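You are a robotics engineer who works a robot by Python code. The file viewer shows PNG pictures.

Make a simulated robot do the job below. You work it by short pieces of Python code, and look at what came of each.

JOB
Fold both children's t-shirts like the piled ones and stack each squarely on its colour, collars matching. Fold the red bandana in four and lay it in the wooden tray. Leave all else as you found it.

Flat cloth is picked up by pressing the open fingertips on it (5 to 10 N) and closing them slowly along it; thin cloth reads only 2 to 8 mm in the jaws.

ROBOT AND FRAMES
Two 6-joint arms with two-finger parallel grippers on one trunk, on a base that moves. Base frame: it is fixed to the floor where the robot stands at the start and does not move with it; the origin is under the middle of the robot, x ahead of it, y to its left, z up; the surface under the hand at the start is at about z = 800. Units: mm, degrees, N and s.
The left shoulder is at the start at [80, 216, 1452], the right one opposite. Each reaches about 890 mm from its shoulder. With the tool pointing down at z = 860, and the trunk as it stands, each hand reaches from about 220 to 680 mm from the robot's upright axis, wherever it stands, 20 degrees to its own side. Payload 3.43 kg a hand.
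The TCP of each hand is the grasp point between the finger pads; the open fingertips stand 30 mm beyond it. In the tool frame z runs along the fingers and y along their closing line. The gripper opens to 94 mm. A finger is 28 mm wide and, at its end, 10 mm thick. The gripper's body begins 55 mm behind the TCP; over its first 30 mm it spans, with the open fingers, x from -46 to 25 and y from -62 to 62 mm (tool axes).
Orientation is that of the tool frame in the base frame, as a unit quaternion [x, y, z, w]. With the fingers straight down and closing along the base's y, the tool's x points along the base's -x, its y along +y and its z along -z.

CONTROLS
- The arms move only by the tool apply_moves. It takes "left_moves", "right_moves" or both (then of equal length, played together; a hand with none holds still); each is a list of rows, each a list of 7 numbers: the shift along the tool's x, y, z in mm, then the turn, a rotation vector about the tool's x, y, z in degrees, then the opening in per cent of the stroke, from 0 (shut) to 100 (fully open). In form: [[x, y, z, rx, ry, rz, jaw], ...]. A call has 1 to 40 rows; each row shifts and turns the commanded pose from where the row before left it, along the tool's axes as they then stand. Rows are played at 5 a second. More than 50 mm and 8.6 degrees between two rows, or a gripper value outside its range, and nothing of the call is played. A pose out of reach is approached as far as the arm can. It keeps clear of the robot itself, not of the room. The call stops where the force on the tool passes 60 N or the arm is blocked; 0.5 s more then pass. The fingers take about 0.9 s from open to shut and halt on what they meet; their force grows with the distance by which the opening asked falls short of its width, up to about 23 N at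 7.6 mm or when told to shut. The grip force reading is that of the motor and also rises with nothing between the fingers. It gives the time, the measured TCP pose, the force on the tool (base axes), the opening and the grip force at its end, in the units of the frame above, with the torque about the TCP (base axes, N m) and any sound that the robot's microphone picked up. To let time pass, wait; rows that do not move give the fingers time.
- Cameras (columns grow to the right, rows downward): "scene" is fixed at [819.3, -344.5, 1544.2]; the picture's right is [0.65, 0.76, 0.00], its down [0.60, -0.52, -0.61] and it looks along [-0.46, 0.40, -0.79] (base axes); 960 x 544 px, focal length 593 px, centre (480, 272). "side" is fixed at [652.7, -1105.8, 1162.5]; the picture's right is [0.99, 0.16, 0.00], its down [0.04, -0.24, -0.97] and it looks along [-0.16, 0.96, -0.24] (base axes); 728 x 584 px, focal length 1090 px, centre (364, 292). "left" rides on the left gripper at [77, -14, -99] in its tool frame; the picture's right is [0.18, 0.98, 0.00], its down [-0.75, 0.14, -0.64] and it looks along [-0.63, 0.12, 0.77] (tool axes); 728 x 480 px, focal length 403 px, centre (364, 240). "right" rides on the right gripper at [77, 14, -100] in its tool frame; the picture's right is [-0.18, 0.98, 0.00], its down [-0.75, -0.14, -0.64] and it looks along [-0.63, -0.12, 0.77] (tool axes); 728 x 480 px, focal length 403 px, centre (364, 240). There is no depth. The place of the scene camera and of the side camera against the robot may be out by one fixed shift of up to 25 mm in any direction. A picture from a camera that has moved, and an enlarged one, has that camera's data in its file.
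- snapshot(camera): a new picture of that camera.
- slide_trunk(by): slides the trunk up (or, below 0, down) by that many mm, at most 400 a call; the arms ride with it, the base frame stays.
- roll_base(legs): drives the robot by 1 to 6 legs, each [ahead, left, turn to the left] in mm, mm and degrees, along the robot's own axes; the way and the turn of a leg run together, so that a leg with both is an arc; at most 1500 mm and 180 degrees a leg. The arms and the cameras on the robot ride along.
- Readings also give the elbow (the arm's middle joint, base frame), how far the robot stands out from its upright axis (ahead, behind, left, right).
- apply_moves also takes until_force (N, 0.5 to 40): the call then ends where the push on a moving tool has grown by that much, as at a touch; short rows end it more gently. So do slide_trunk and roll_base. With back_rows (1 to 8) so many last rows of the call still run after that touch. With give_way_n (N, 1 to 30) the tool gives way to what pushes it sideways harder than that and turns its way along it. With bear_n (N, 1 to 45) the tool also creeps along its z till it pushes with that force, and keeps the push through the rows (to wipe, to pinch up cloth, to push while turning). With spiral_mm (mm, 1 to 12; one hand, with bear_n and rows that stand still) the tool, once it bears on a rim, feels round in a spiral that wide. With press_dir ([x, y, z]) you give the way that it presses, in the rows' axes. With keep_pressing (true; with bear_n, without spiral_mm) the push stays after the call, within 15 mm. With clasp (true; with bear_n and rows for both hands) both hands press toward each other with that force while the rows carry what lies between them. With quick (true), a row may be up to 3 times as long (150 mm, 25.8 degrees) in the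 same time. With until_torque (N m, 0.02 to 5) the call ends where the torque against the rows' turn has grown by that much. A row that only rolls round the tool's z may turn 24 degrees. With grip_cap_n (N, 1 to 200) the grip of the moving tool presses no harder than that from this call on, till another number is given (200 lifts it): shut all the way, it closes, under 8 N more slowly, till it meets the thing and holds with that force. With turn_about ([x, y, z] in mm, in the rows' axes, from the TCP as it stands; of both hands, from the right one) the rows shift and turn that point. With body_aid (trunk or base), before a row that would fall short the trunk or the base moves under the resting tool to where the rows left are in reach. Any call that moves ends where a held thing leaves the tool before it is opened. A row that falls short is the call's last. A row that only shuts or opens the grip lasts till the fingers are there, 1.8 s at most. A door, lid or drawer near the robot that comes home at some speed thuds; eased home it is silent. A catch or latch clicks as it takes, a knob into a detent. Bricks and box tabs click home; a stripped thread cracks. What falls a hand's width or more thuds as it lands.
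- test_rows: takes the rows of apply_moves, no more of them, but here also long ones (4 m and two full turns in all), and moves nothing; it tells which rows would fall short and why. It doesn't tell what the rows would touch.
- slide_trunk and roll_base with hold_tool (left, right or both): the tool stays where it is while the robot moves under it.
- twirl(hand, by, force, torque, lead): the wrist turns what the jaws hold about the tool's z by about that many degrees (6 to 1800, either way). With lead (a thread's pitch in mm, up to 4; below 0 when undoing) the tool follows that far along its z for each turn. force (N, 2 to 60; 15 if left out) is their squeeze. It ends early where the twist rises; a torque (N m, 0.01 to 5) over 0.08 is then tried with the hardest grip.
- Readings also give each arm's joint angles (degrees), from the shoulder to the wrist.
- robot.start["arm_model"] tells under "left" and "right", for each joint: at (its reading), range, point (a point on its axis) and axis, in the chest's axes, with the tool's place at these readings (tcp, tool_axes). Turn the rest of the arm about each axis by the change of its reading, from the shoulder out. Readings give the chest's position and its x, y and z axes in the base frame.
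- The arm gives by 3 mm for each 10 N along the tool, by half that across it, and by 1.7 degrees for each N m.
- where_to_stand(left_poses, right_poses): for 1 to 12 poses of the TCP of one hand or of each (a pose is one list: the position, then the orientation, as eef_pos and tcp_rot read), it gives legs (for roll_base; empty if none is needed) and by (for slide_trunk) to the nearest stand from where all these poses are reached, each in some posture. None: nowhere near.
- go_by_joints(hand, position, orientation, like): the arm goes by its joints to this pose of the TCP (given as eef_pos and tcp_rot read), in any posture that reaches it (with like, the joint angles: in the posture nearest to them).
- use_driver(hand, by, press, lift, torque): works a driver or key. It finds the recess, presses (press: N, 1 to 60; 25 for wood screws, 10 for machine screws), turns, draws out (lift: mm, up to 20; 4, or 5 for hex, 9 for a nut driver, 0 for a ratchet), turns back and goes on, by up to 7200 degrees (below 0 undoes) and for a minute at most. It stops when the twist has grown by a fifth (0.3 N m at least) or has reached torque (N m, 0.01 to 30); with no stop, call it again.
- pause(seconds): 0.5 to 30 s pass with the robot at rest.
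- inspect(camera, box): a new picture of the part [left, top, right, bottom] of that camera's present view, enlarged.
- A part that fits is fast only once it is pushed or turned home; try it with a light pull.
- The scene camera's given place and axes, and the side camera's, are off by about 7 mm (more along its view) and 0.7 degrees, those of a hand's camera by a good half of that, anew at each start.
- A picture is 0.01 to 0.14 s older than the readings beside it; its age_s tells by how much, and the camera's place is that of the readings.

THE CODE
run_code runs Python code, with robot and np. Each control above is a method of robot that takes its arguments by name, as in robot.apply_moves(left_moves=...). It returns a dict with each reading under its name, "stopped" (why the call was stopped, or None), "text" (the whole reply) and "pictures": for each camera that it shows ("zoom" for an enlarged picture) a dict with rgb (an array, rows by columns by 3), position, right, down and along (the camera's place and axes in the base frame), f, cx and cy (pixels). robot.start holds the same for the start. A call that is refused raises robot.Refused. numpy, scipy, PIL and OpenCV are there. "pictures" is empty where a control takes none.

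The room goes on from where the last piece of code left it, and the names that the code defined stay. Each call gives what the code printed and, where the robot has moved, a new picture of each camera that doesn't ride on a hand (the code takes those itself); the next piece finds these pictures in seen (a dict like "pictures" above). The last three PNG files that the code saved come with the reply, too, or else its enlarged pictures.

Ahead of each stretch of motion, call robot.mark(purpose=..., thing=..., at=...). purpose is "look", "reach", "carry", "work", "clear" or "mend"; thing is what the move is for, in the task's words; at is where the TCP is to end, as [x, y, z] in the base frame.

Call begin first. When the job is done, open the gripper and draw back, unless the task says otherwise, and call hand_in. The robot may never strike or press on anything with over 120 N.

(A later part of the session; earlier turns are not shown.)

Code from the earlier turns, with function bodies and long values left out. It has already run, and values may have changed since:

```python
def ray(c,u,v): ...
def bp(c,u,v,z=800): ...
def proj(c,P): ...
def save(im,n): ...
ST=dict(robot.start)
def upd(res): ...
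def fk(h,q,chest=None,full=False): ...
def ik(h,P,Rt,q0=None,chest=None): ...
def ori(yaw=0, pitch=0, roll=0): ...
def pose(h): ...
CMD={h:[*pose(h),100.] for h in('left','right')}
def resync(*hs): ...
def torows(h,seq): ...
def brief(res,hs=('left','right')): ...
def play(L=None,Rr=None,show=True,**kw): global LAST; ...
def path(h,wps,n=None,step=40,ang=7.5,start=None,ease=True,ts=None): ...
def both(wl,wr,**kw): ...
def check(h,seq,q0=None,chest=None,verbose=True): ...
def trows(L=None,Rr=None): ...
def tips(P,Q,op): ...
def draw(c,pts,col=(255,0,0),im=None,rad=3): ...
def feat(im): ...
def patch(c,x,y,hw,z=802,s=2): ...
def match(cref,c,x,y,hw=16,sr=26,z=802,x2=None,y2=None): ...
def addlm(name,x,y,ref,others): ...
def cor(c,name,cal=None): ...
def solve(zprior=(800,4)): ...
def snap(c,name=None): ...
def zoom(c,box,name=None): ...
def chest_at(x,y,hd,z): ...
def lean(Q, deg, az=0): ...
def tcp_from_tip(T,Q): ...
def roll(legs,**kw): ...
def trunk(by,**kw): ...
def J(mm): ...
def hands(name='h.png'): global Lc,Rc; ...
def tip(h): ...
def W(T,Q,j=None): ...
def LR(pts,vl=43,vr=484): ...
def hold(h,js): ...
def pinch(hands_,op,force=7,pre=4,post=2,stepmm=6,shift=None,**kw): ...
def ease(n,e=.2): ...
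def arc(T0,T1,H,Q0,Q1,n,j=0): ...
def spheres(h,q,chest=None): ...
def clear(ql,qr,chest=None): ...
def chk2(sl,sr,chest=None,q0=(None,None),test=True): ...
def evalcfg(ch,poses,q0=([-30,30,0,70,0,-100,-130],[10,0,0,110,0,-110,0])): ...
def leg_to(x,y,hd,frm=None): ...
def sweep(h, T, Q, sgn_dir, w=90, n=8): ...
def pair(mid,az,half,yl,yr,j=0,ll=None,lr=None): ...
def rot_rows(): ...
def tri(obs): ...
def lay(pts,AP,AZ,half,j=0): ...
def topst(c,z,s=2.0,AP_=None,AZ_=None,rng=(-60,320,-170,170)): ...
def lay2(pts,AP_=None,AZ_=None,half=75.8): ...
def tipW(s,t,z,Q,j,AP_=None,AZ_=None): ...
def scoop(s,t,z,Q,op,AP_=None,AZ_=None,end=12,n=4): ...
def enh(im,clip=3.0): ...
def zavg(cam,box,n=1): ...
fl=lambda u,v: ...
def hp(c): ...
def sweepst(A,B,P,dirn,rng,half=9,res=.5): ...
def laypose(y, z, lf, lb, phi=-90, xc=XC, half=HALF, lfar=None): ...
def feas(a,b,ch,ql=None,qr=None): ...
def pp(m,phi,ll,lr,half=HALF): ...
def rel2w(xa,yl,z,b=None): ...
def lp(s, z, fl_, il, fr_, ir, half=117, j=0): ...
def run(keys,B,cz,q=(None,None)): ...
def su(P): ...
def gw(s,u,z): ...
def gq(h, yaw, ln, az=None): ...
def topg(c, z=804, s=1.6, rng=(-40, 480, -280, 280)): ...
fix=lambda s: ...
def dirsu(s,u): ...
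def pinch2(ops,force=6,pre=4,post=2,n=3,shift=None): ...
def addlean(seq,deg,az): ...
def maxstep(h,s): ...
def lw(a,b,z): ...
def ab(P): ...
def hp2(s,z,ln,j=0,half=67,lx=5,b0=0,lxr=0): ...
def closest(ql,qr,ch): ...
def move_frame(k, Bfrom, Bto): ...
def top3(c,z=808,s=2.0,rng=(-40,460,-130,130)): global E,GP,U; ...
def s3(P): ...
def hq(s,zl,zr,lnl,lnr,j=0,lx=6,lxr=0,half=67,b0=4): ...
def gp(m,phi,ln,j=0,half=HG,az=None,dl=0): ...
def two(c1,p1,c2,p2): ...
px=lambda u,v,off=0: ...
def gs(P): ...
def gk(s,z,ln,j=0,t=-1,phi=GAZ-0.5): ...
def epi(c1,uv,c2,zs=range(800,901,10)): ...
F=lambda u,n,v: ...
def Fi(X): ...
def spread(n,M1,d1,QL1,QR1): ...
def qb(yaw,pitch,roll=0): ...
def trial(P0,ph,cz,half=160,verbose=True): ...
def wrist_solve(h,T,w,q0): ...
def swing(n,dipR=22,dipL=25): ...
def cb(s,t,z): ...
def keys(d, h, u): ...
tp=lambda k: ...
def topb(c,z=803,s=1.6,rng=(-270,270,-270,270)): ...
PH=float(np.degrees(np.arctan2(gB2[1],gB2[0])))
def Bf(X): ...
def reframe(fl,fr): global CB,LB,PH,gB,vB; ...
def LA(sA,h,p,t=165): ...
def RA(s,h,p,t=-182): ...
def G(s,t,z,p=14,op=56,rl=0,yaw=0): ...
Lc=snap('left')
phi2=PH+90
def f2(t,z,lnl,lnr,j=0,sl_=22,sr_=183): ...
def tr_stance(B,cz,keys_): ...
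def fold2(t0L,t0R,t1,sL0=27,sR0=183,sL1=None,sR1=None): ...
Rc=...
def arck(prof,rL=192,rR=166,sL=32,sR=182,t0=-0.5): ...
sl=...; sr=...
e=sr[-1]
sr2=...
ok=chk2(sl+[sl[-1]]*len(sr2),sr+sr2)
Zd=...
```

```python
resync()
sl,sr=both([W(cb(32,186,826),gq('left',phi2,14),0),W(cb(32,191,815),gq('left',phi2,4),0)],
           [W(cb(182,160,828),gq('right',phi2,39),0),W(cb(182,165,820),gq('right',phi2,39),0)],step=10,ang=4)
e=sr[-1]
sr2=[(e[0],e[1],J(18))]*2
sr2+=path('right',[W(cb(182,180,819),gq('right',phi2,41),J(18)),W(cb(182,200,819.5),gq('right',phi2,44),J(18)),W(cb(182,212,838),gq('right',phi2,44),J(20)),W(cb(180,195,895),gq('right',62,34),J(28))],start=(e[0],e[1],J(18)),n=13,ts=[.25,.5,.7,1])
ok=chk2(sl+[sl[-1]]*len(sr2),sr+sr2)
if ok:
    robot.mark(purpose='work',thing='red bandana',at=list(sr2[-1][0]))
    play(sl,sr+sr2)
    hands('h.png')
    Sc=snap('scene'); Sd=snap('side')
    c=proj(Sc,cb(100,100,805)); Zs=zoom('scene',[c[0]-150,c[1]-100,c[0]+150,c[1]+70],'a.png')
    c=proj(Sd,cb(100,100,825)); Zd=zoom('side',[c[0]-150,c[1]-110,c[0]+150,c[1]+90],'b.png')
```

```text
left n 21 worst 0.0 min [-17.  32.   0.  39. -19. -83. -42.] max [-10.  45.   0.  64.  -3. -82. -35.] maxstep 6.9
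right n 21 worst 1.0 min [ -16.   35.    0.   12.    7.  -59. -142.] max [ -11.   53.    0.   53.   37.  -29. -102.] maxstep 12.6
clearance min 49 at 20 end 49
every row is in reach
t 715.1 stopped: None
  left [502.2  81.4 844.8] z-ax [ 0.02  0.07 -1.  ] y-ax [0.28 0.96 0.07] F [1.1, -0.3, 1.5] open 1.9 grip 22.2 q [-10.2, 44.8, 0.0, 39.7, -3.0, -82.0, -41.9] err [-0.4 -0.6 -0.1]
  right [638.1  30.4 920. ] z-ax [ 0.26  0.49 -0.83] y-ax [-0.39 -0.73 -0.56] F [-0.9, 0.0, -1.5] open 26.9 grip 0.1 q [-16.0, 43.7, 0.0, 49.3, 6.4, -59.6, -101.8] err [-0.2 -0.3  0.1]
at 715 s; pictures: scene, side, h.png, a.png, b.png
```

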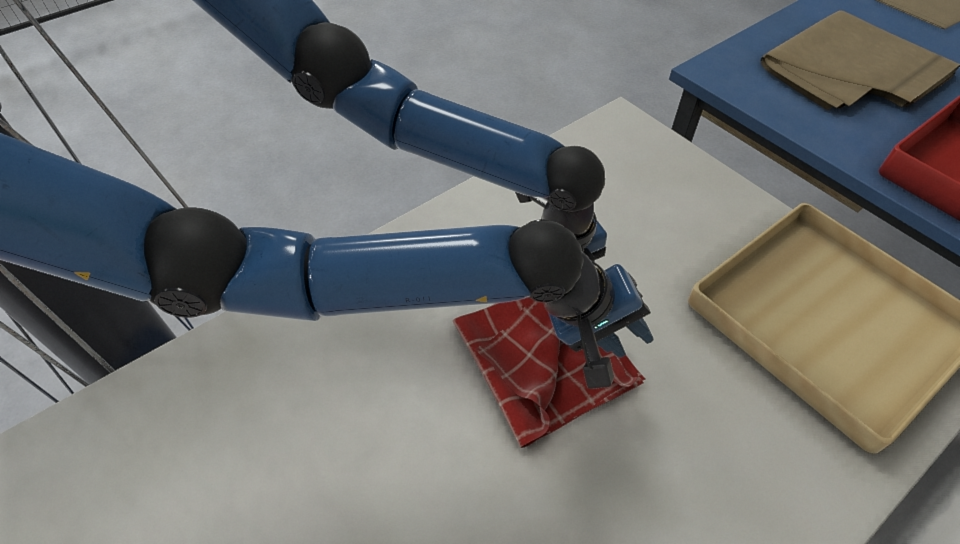

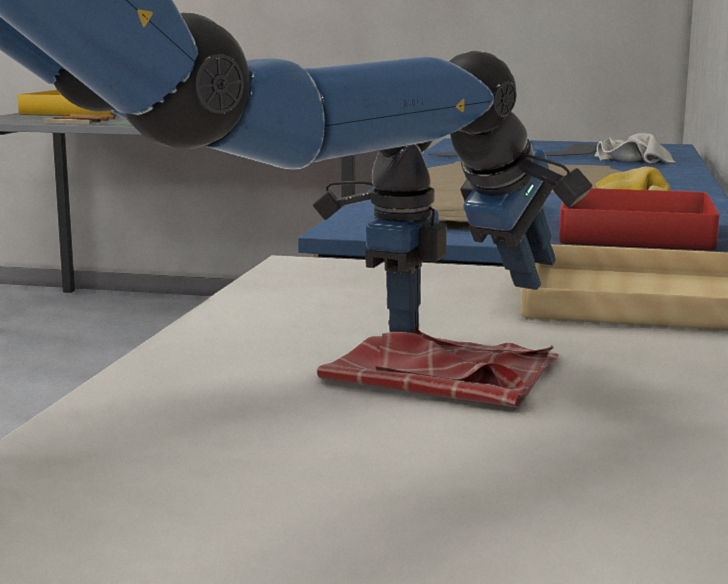

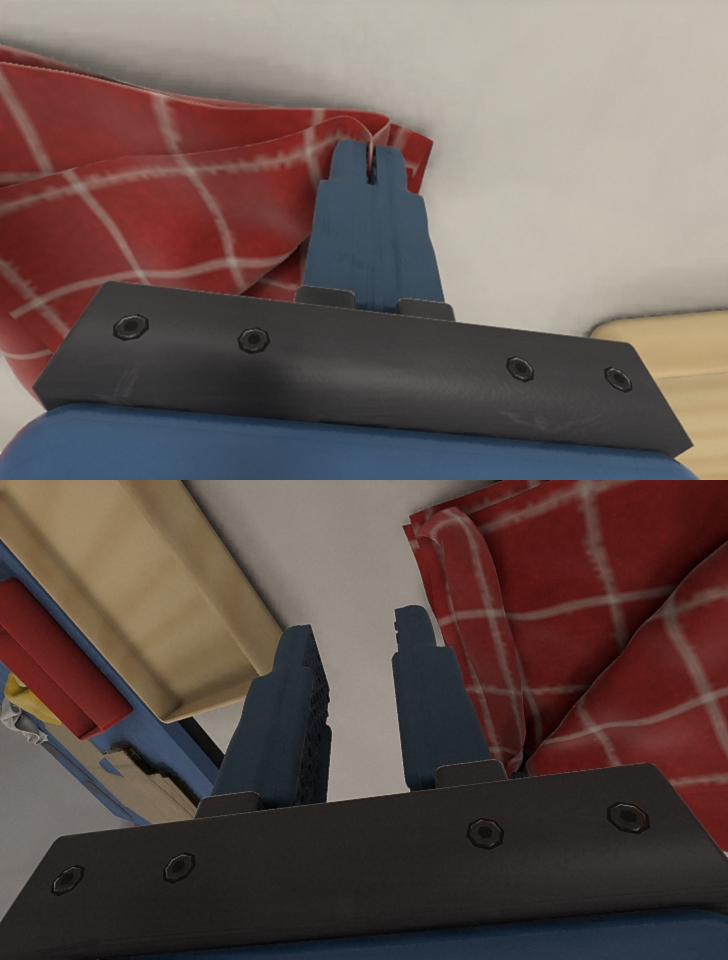

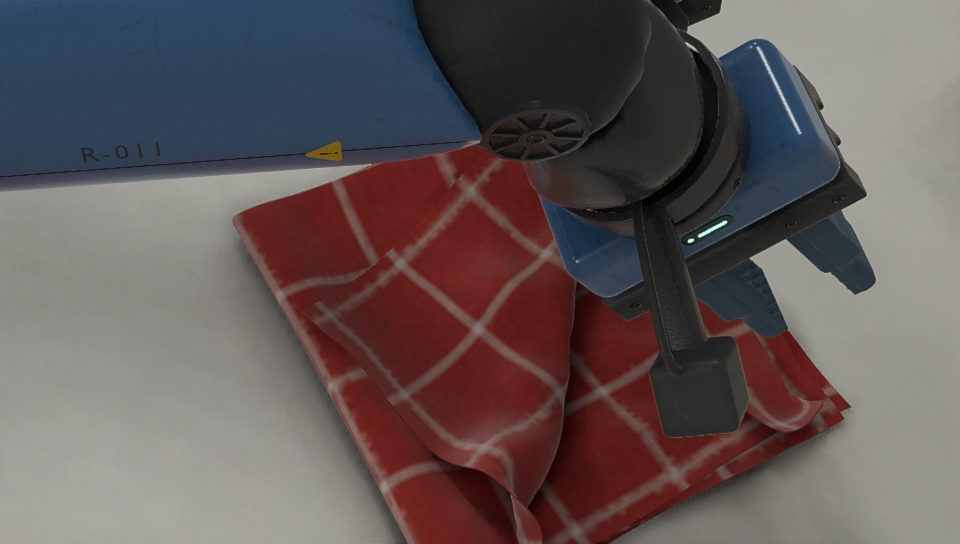

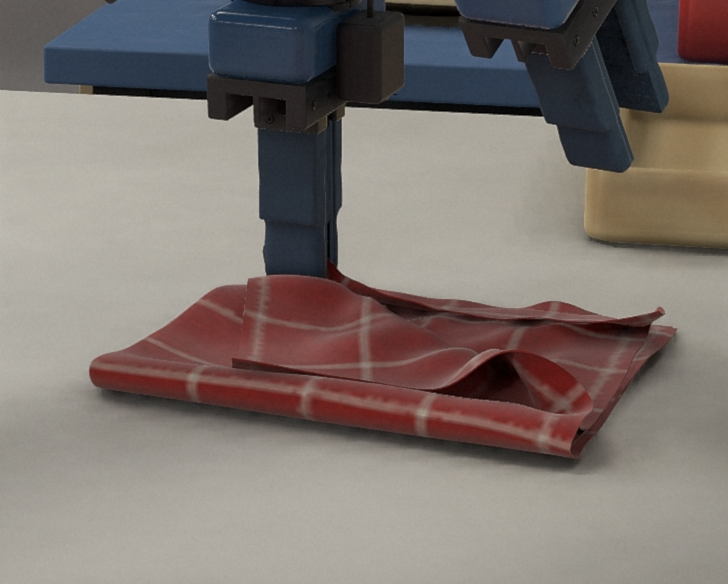

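```python
c=proj(Sc,cb(110,120,805)); Zs=zoom('scene',[c[0]-140,c[1]-90,c[0]+140,c[1]+110])
im=topb(Zs,810,3.0,(-30,260,-20,270)); save(im,'a.png')
Zr=zoom('right',[380,0,728,330],'b.png')
im=topb(Rc,808,3.0,(-30,260,-20,270)); save(im,'c.png')
```

```text
at 715 s; pictures: a.png, b.png, c.png
```

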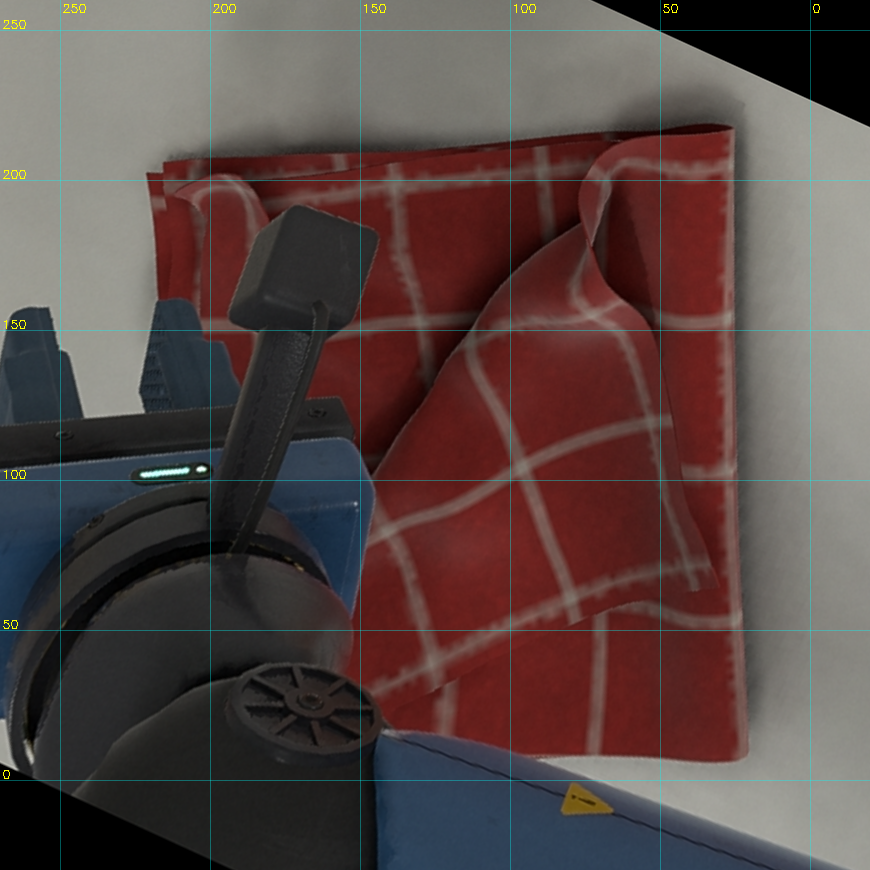

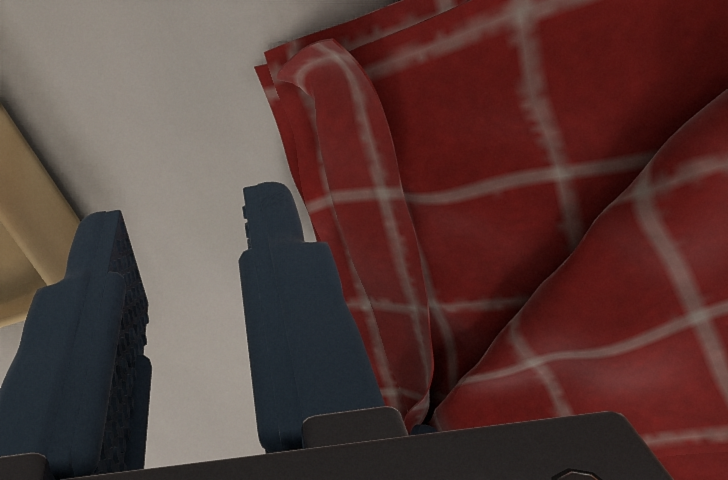

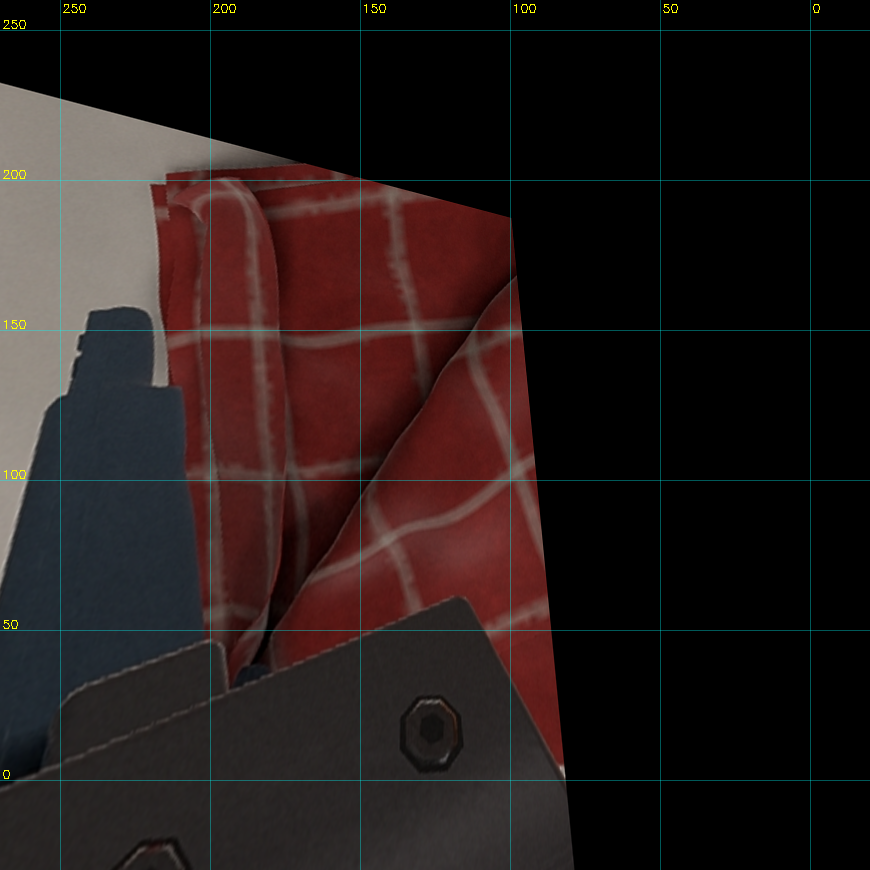

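```python
im=topb(Lc,804,3.0,(-30,260,-20,270)); save(im,'a.png')
Zl=zoom('left',[200,60,480,260],'b.png')
Zd=zoom('side',[440,325,570,415],'c.png')
```

```text
at 715 s; pictures: a.png, b.png, c.png
```

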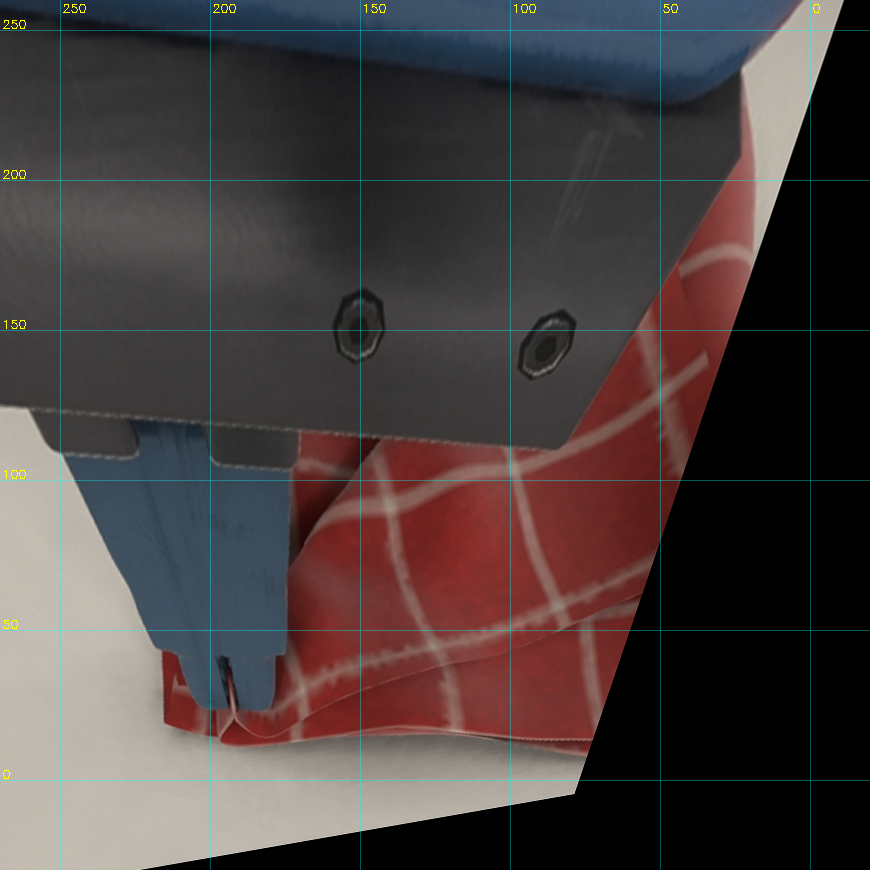

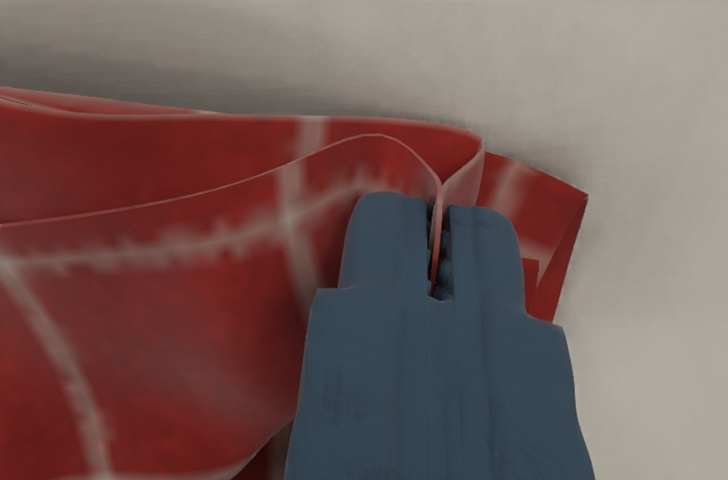

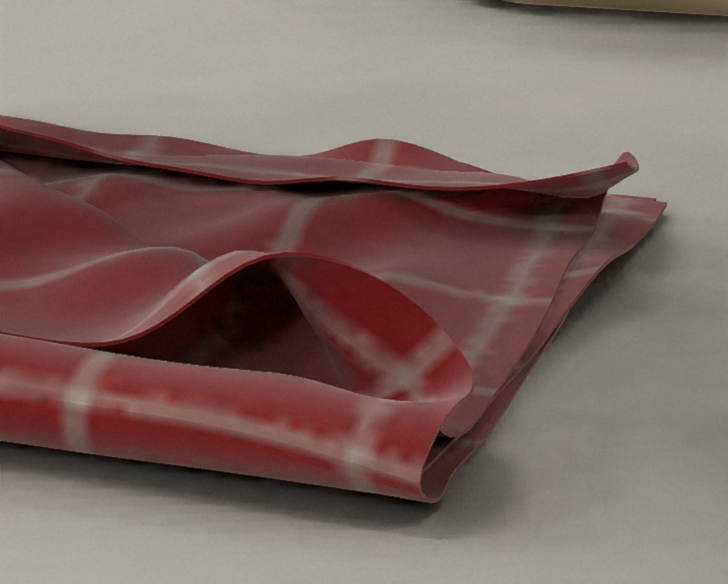

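```python
resync()
Qp=gq('right',PH,0)
sr=path('right',[W(cb(184,135,850),gq('right',PH+14,6),J(21)),W(cb(184,122,807.5),Qp,J(20))],step=30,ts=[.72,1])
ok=chk2([(CMD['left'][0],CMD['left'][1],0)]*len(sr),sr)
if ok:
    robot.mark(purpose='mend',thing='red bandana',at=list(sr[-1][0]))
    play(None,sr)
    hands('h.png')
    Zd=zoom('side',[420,300,580,420],'b.png')
```

```text
left n 13 worst 0.0 min [-10.  45.   0.  39.  -3. -82. -42.] max [-10.  45.   0.  39.  -3. -82. -42.] maxstep 0.0
right n 13 worst 31.6 min [-18.  44.   0.  12.  -7. -69. -98.] max [-15.  62.   0.  49.   5. -61. -22.] maxstep 18.7
clearance min 33 at 6 end 58
right hand would fall short: row 8, 9, 10, 11, 12, 13 (row 8: the arm is stretched; short by 9.0 mm and 8.0 degrees; the last pose is in reach with the trunk moved by -150.0 mm; with body_aid the robot looks for a place from which the rows are in reach)
at 715 s; pictures: scene, side
```

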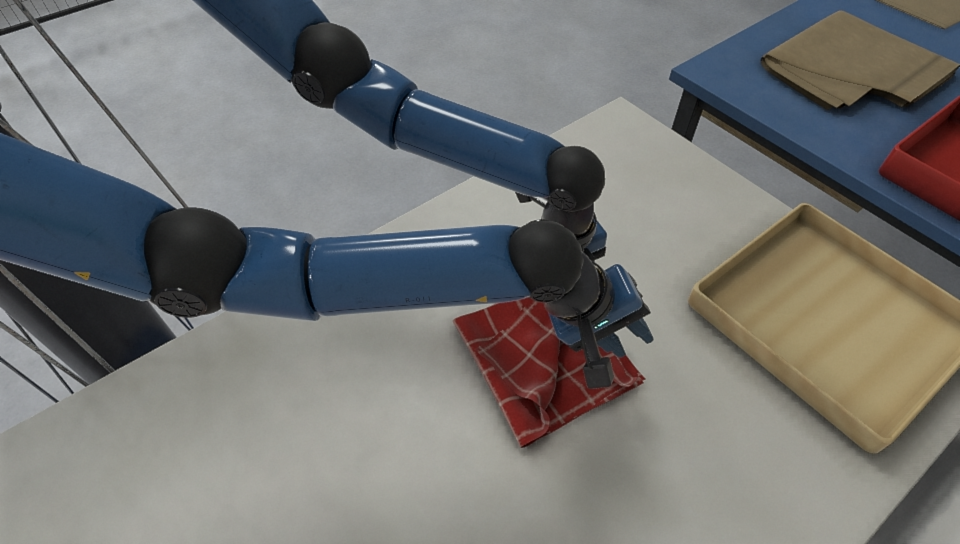

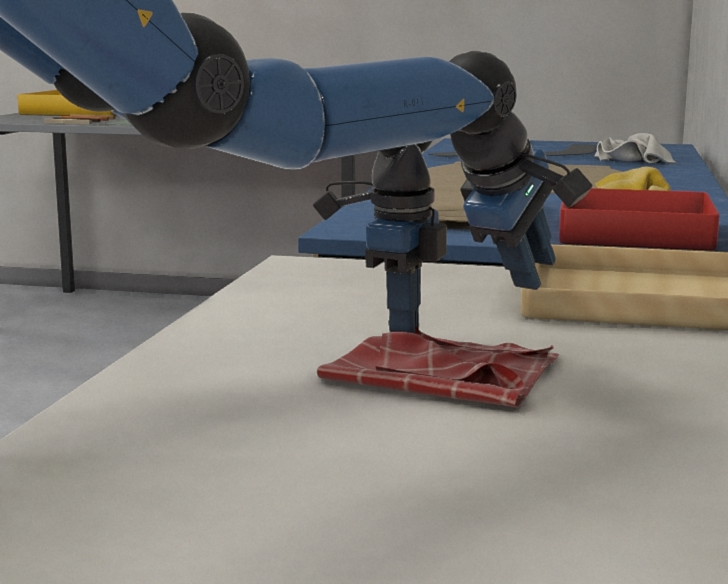

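```python
def evalst(b,z,poses):
    ch=chest_at(*b,z); out=[]
    ql,e=ik('left',CMD['left'][0],CMD['left'][1],None,ch)
    print(b,z,'left',round(e,1),np.round(ql))
    for nm,w in poses:
        qr,e2=ik('right',w[0],w[1],None,ch)
        print('   ',nm,round(e2,1),np.round(qr),round(clear(ql,qr,ch)))
poses=[('now',CMD['right']),('pinch',W(cb(184,122,804),gq('right',PH,0))),('shift',W(cb(184,90,808),gq('right',PH,0))),
       ('cuff',W(cb(190,180,806),gq('right',phi2,0))),('cuff2',W(cb(190,225,810),gq('right',phi2,25))),
       ('flap',W(cb(72,42,806),gq('right',40,0))),('top',W(cb(130,120,900),gq('right',40,15))),('end',W(cb(200,225,812),gq('right',45,30)))]
for b,z in (((33,-290,36),1347),((36,-250,30),1347),((33,-290,36),1310)): evalst(b,z,poses)
```

```text
(33, -290, 36) 1347 left 0.0 [-21.  32.   0.  62.  -3. -93. -31.]
    now 0.0 [  -8.   25.    0.   82.   10.  -74. -108.] 49
    pinch 0.0 [ -8.  37.   0.  53.   0. -89. -29.] 54
    shift 0.0 [ -6.  31.   0.  64.   0. -95. -31.] 70
    cuff 4.0 [ -10.   58.    0.   12.    0.  -69. -117.] 44
    cuff2 0.0 [  -8.   39.    0.   46.   14.  -63. -123.] 55
    flap 0.0 [ -16.   14.    0.   89.    0. -103.  -78.] 34
    top 0.0 [ -14.   23.    0.   92.   -3. -100.  -81.] 20
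    end 0.0 [-12.  33.   0.  55.  -2. -58. -87.] 24
(36, -250, 30) 1347 left 0.0 [-20.  26.   0.  73.  -4. -97. -27.]
    now 0.0 [ -11.   24.    0.   84.   12.  -75. -111.] 49
    pinch 0.0 [-12.  35.   0.  55.   0. -91. -32.] 54
    shift 0.0 [-10.  30.   0.  66.   0. -95. -33.] 70
    cuff 0.0 [ -14.   55.    0.   17.    0.  -73. -119.] 40
    cuff2 0.0 [ -11.   37.    0.   48.   14.  -65. -126.] 55
    flap 0.0 [ -19.   13.    0.   91.    0. -104.  -81.] 34
    top 0.0 [ -17.   21.    0.   94.   -2. -101.  -83.] 20
    end 0.0 [-15.  31.   0.  58.  -0. -59. -90.] 24
(33, -290, 36) 1310 left 0.0 [-21.  33.   0.  68.  -3. -99. -32.]
    now 0.0 [  -8.   26.    0.   87.   10.  -80. -107.] 49
    pinch 0.0 [ -8.  36.   0.  60.   0. -97. -29.] 54
    shift 0.0 [  -6.   31.    0.   70.    0. -101.  -31.] 70
    cuff 0.0 [ -10.   51.    0.   32.    0.  -84. -117.] 41
    cuff2 0.0 [  -8.   38.    0.   55.   13.  -71. -122.] 55
    flap 0.0 [ -16.   15.    0.   94.    0. -109.  -78.] 34
    top 0.0 [ -14.   25.    0.   96.   -3. -106.  -81.] 20
    end 0.0 [-12.  32.   0.  63.  -1. -65. -87.] 24
at 715 s; pictures: none, as the robot has not moved
```

```python
evalst((33,-275,40),1347,poses)
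robot.mark(purpose='mend',thing='red bandana',at=list(W(cb(184,122,807.5),Qp)[0]))
res=roll([leg_to(33,-275,40)],hold_tool='both')
print(Bf(tip('left')),Bf(tip('right')),ST['left_opening'])
resync()
sr=path('right',[W(cb(184,135,850),gq('right',PH+14,6),J(21)),W(cb(184,122,808.5),Qp,J(20))],step=30,ts=[.72,1])
ok=chk2([(CMD['left'][0],CMD['left'][1],0)]*len(sr),sr)
if ok and not res['stopped']:
    play(None,sr)
hands('h.png')
Zd=zoom('side',[420,300,580,420],'b.png')
```

```text
(33, -275, 40) 1347 left 0.0 [-27.  35.   0.  57.  -3. -91. -30.]
    now 0.0 [  -2.   21.    0.   89.   11.  -77. -109.] 49
    pinch 0.0 [ -3.  31.   0.  63.   0. -94. -31.] 54
    shift 0.0 [ -1.  26.   0.  72.   0. -98. -33.] 70
    cuff 0.0 [  -5.   44.    0.   39.    0.  -83. -118.] 39
    cuff2 0.0 [  -2.   33.    0.   57.   14.  -68. -124.] 55
    flap 0.0 [ -10.   10.    0.   95.    0. -105.  -80.] 34
    top 0.0 [  -9.   19.    0.   98.   -2. -102.  -82.] 20
    end 0.0 [ -6.  27.   0.  64.  -1. -62. -89.] 24
None [34.8, -279.0, 39.6] [32.4, -275.6, 1347.6]
[ 32.1 190.2 814.5] [180.3 193.7 894.1] 1.9
left n 13 worst 0.0 min [-27.  35.   0.  58.  -3. -90. -30.] max [-27.  35.   0.  58.  -3. -90. -30.] maxstep 0.0
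right n 13 worst 0.0 min [  -6.   21.    0.   63.   -5.  -98. -106.] max [ -3.  31.   0.  88.  10. -78. -31.] maxstep 8.6
clearance min 35 at 6 end 55
every row is in reach
t 721.4 stopped: None
  right [629.5 -26.1 838.5] z-ax [-0.  0. -1.] y-ax [-0.96  0.28  0.  ] F [0.0, -0.4, 0.2] open 21.1 grip 0.0 q [-2.6, 31.4, 0.0, 62.7, 0.2, -94.3, -31.2] err [ 0.3 -0.5 -0. ]
at 721 s; pictures: scene, side, h.png, b.png
```

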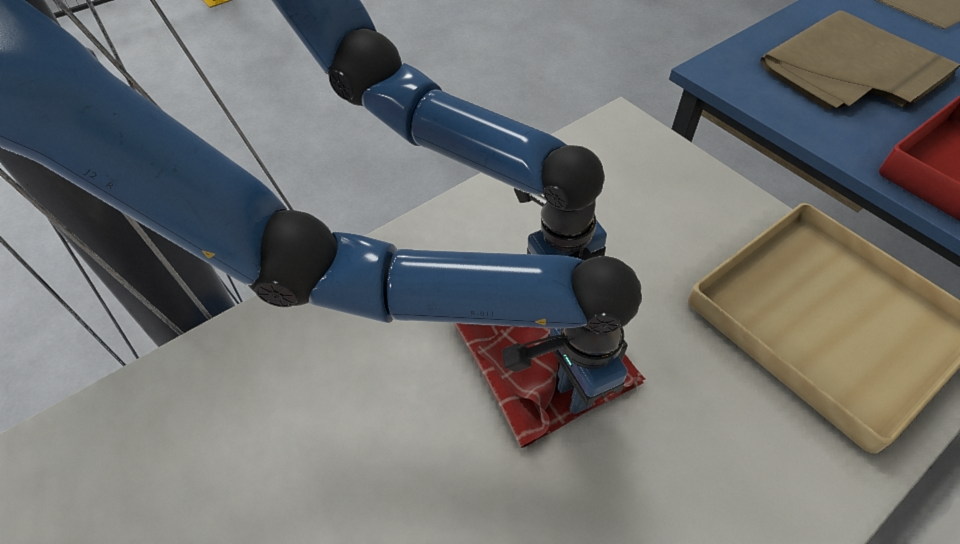

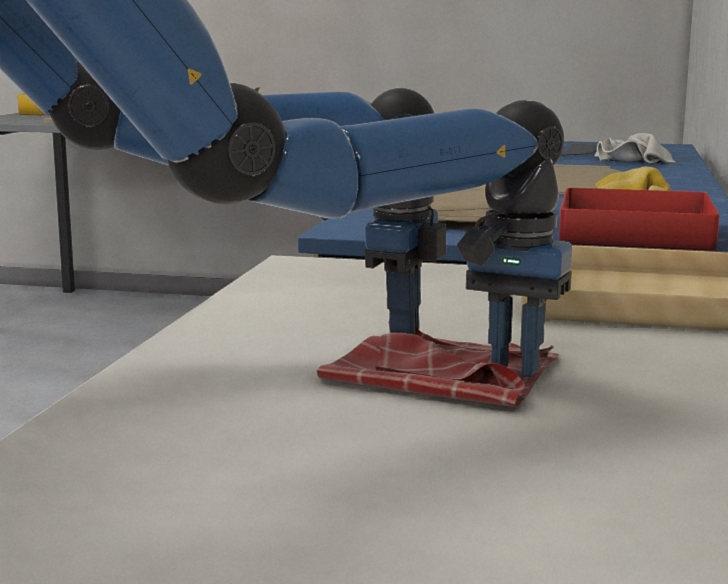

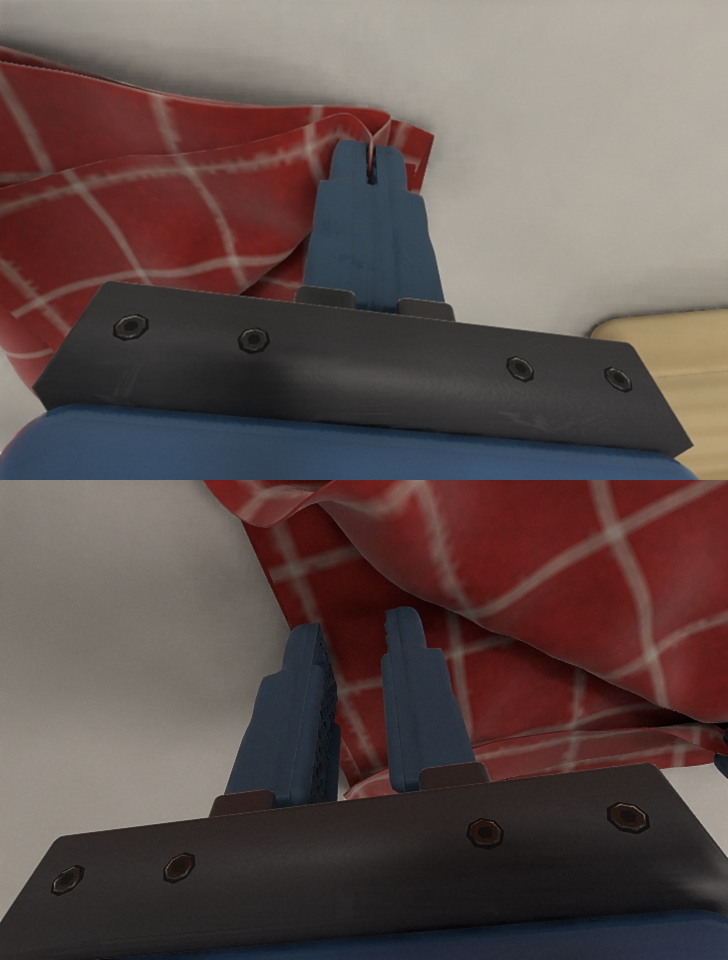

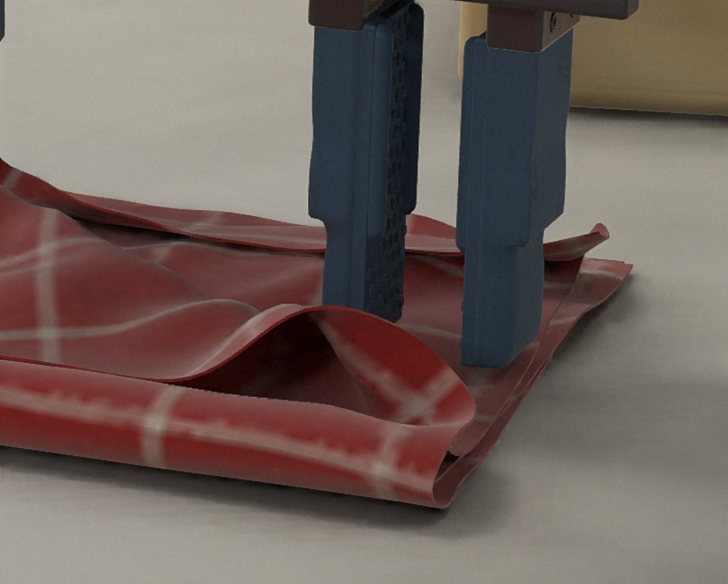

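```python
robot.mark(purpose='mend',thing='red bandana',at=list(W(cb(184,122,809),Qp)[0]))
pinch2({'right':20},force=6,pre=3,post=2,n=2)
print(Bf(tip('right')))
sr=path('right',[W(cb(184,121,809),Qp,0)],n=2)
play(None,sr)
hands('h.png')
Zd=zoom('side',[420,300,580,420],'b.png')
```

```text
t 724.0 stopped: None
  right [629.9 -25.5 832.2] z-ax [ 0.  0. -1.] y-ax [-0.96  0.28  0.  ] F [1.2, 0.2, 5.8] open 0.0 grip 13.2 q [-2.6, 31.5, 0.0, 61.5, 0.1, -92.7, -31.2] err [ 0.7  0.1 -6.3]
[184.7 122.4 802.2]
t 724.9 stopped: None
  right [628.1 -27.  839.6] z-ax [-0.  0. -1.] y-ax [-0.96  0.29  0.  ] F [-0.5, -0.3, -0.5] open 0.0 grip 13.2 q [-2.6, 31.0, 0.0, 63.6, 0.1, -94.6, -30.6] err [-0.8 -0.5  0.6]
at 725 s; pictures: scene, side, h.png, b.png
```

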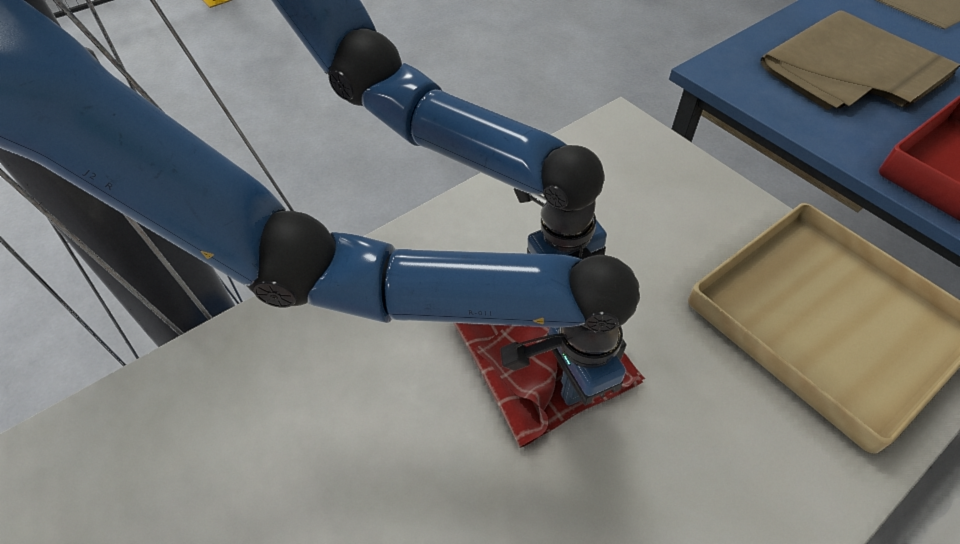

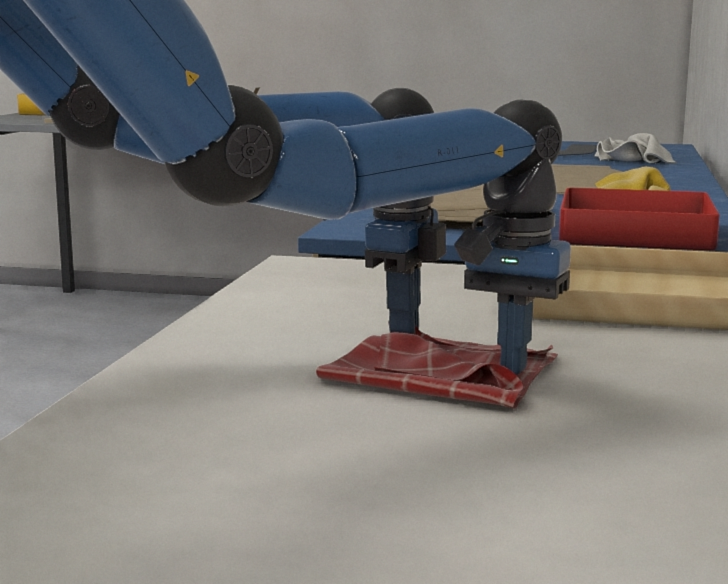

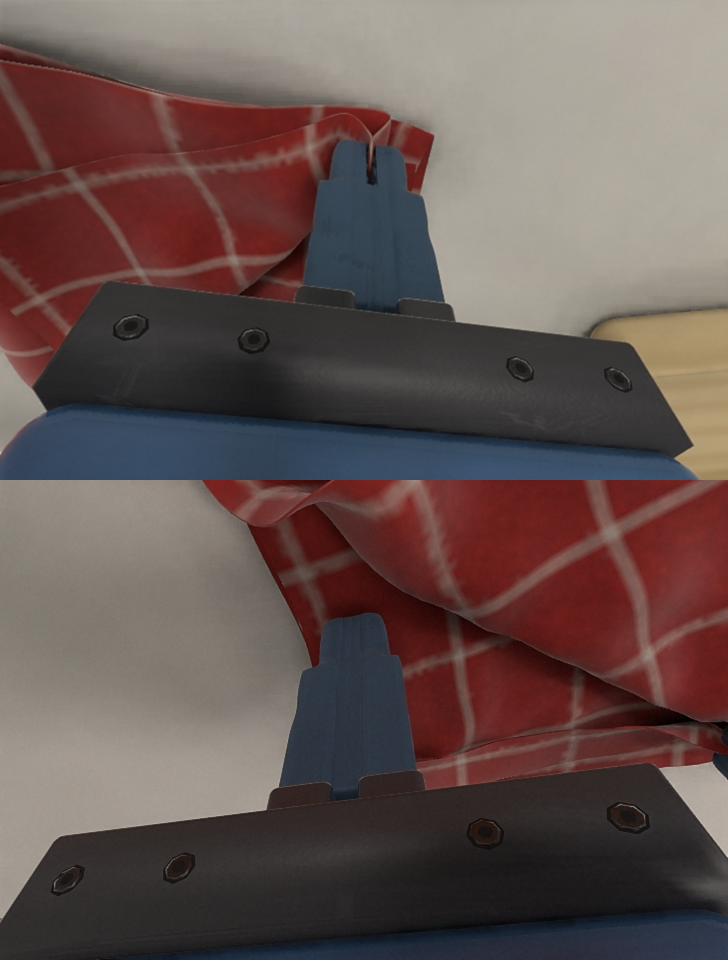

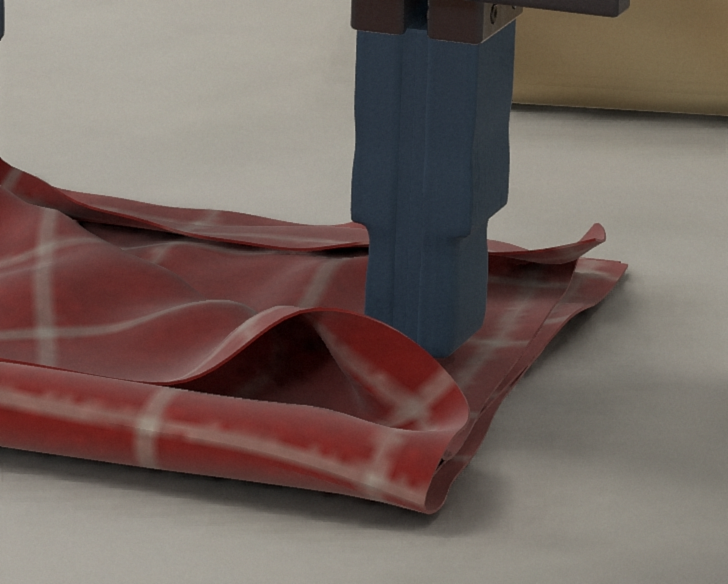

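```python
resync()
robot.mark(purpose='mend',thing='red bandana',at=list(W(cb(176,130,809),Qp)[0]))
sr=path('right',[W(cb(180,126,813),Qp,J(30)),W(cb(176.5,130,808),Qp,J(30))],n=5)
play(None,sr)
pinch2({'right':30},force=7,pre=3,post=2,n=3)
print(Bf(tip('right')))
hands('h.png')
Zd=zoom('side',[420,300,580,420],'b.png')
```

```text
t 726.8 stopped: None
  right [624.3 -16.1 837.8] z-ax [ 0. -0. -1.] y-ax [-0.96  0.28 -0.  ] F [0.1, -0.1, -1.4] open 29.4 grip 0.1 q [-3.9, 31.9, 0.0, 61.8, -0.4, -93.7, -29.8] err [ 0.  -0.3 -0.2]
t 730.2 stopped: None
  right [625.5 -15.5 832.2] z-ax [ 0.   -0.01 -1.  ] y-ax [-0.96  0.28 -0.  ] F [0.4, -0.6, 5.1] open 1.9 grip 18.6 q [-3.8, 32.6, 0.0, 59.6, -0.3, -92.3, -29.9] err [ 1.2  0.3 -5.8]
[177.7 130.5 802.2]
at 730 s; pictures: scene, side, h.png, b.png
```

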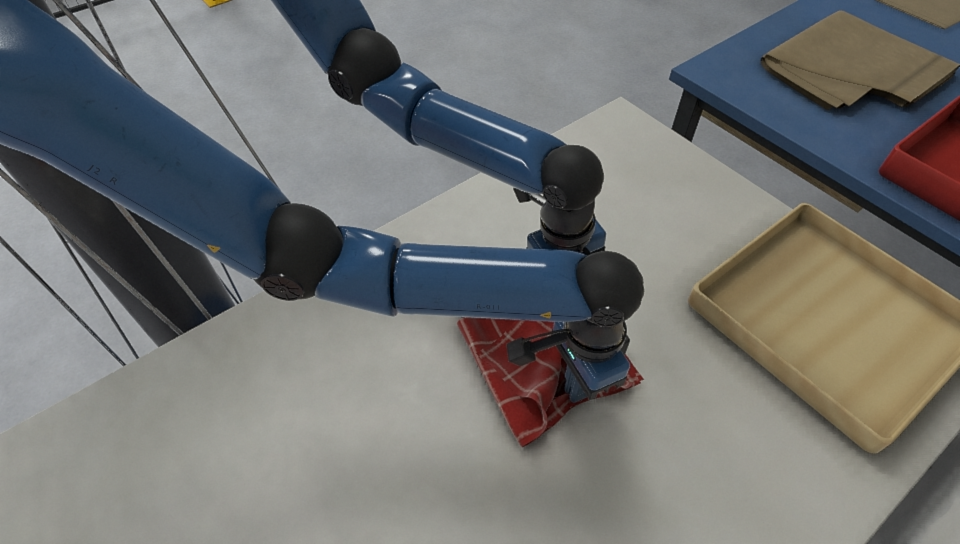

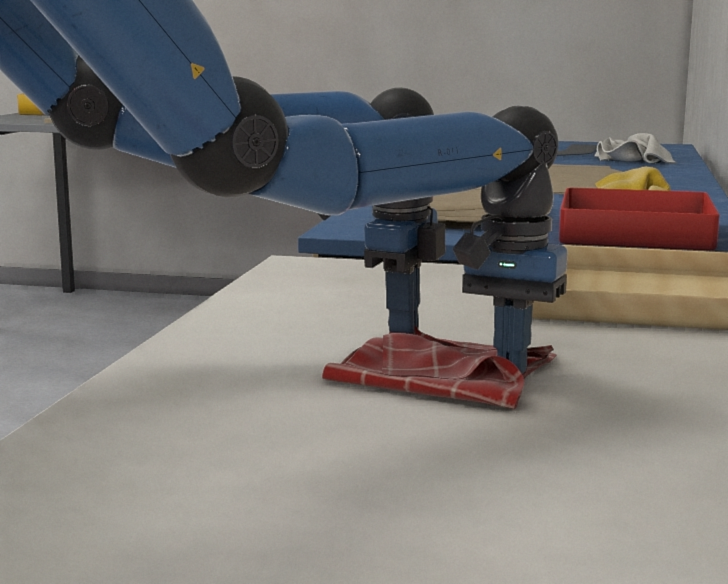

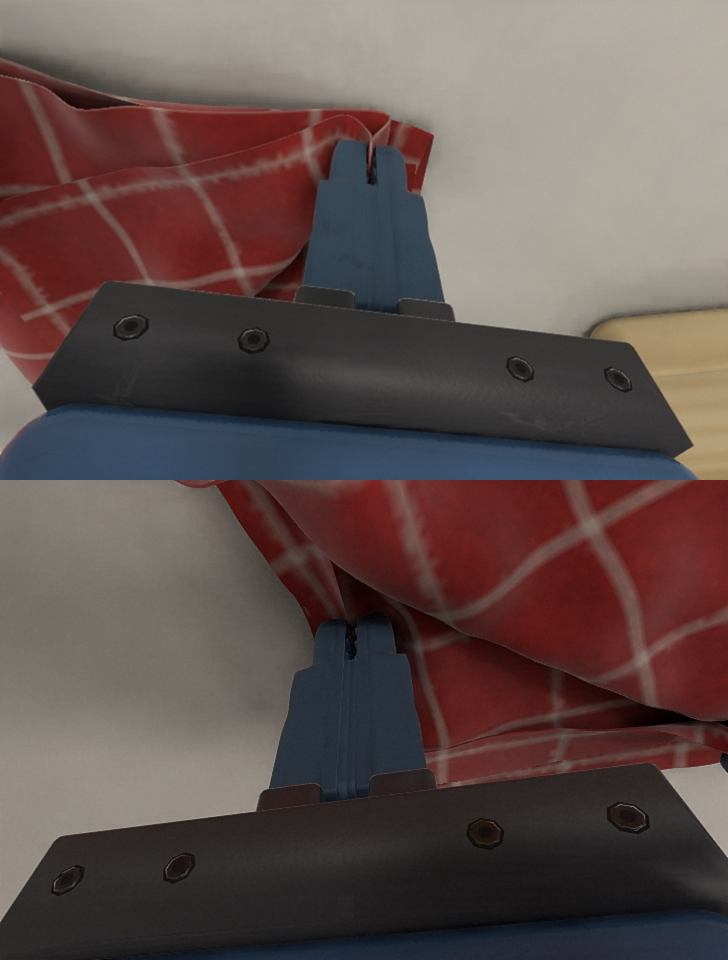

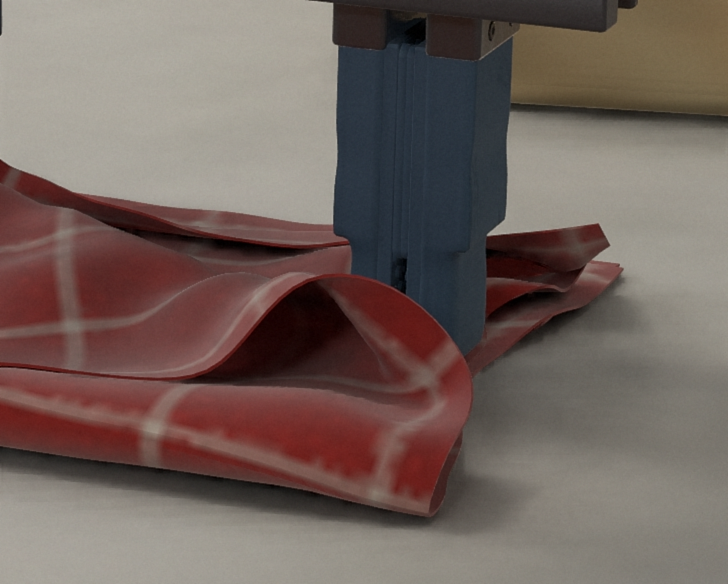

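```python
robot.mark(purpose='mend',thing='red bandana',at=list(W(cb(181,103,810),Qp)[0]))
sr=path('right',[W(cb(178,129,813),Qp,0),W(cb(180,116,813),Qp,0),W(cb(181,103,810),Qp,0)],n=9,ts=[.35,.68,1])
play(None,sr)
hands('h.png')
Zd=zoom('side',[420,300,580,420],'b.png')
Sc=snap('scene');c=proj(Sc,cb(110,120,805)); Zs=zoom('scene',[c[0]-140,c[1]-90,c[0]+140,c[1]+110])
save(topb(Zs,808,3.0,(-30,260,-20,270)),'a.png')
```

```text
t 732.4 stopped: None
  right [620.5 -44.1 840.9] z-ax [-0.    0.01 -1.  ] y-ax [-0.96  0.28  0.  ] F [-0.5, 0.3, -0.6] open 1.9 grip 18.4 q [-1.7, 27.5, 0.0, 69.6, 0.3, -97.0, -31.8] err [-0.3 -1.2  0.9]
at 733 s; pictures: scene, side, h.png, b.png, a.png
```

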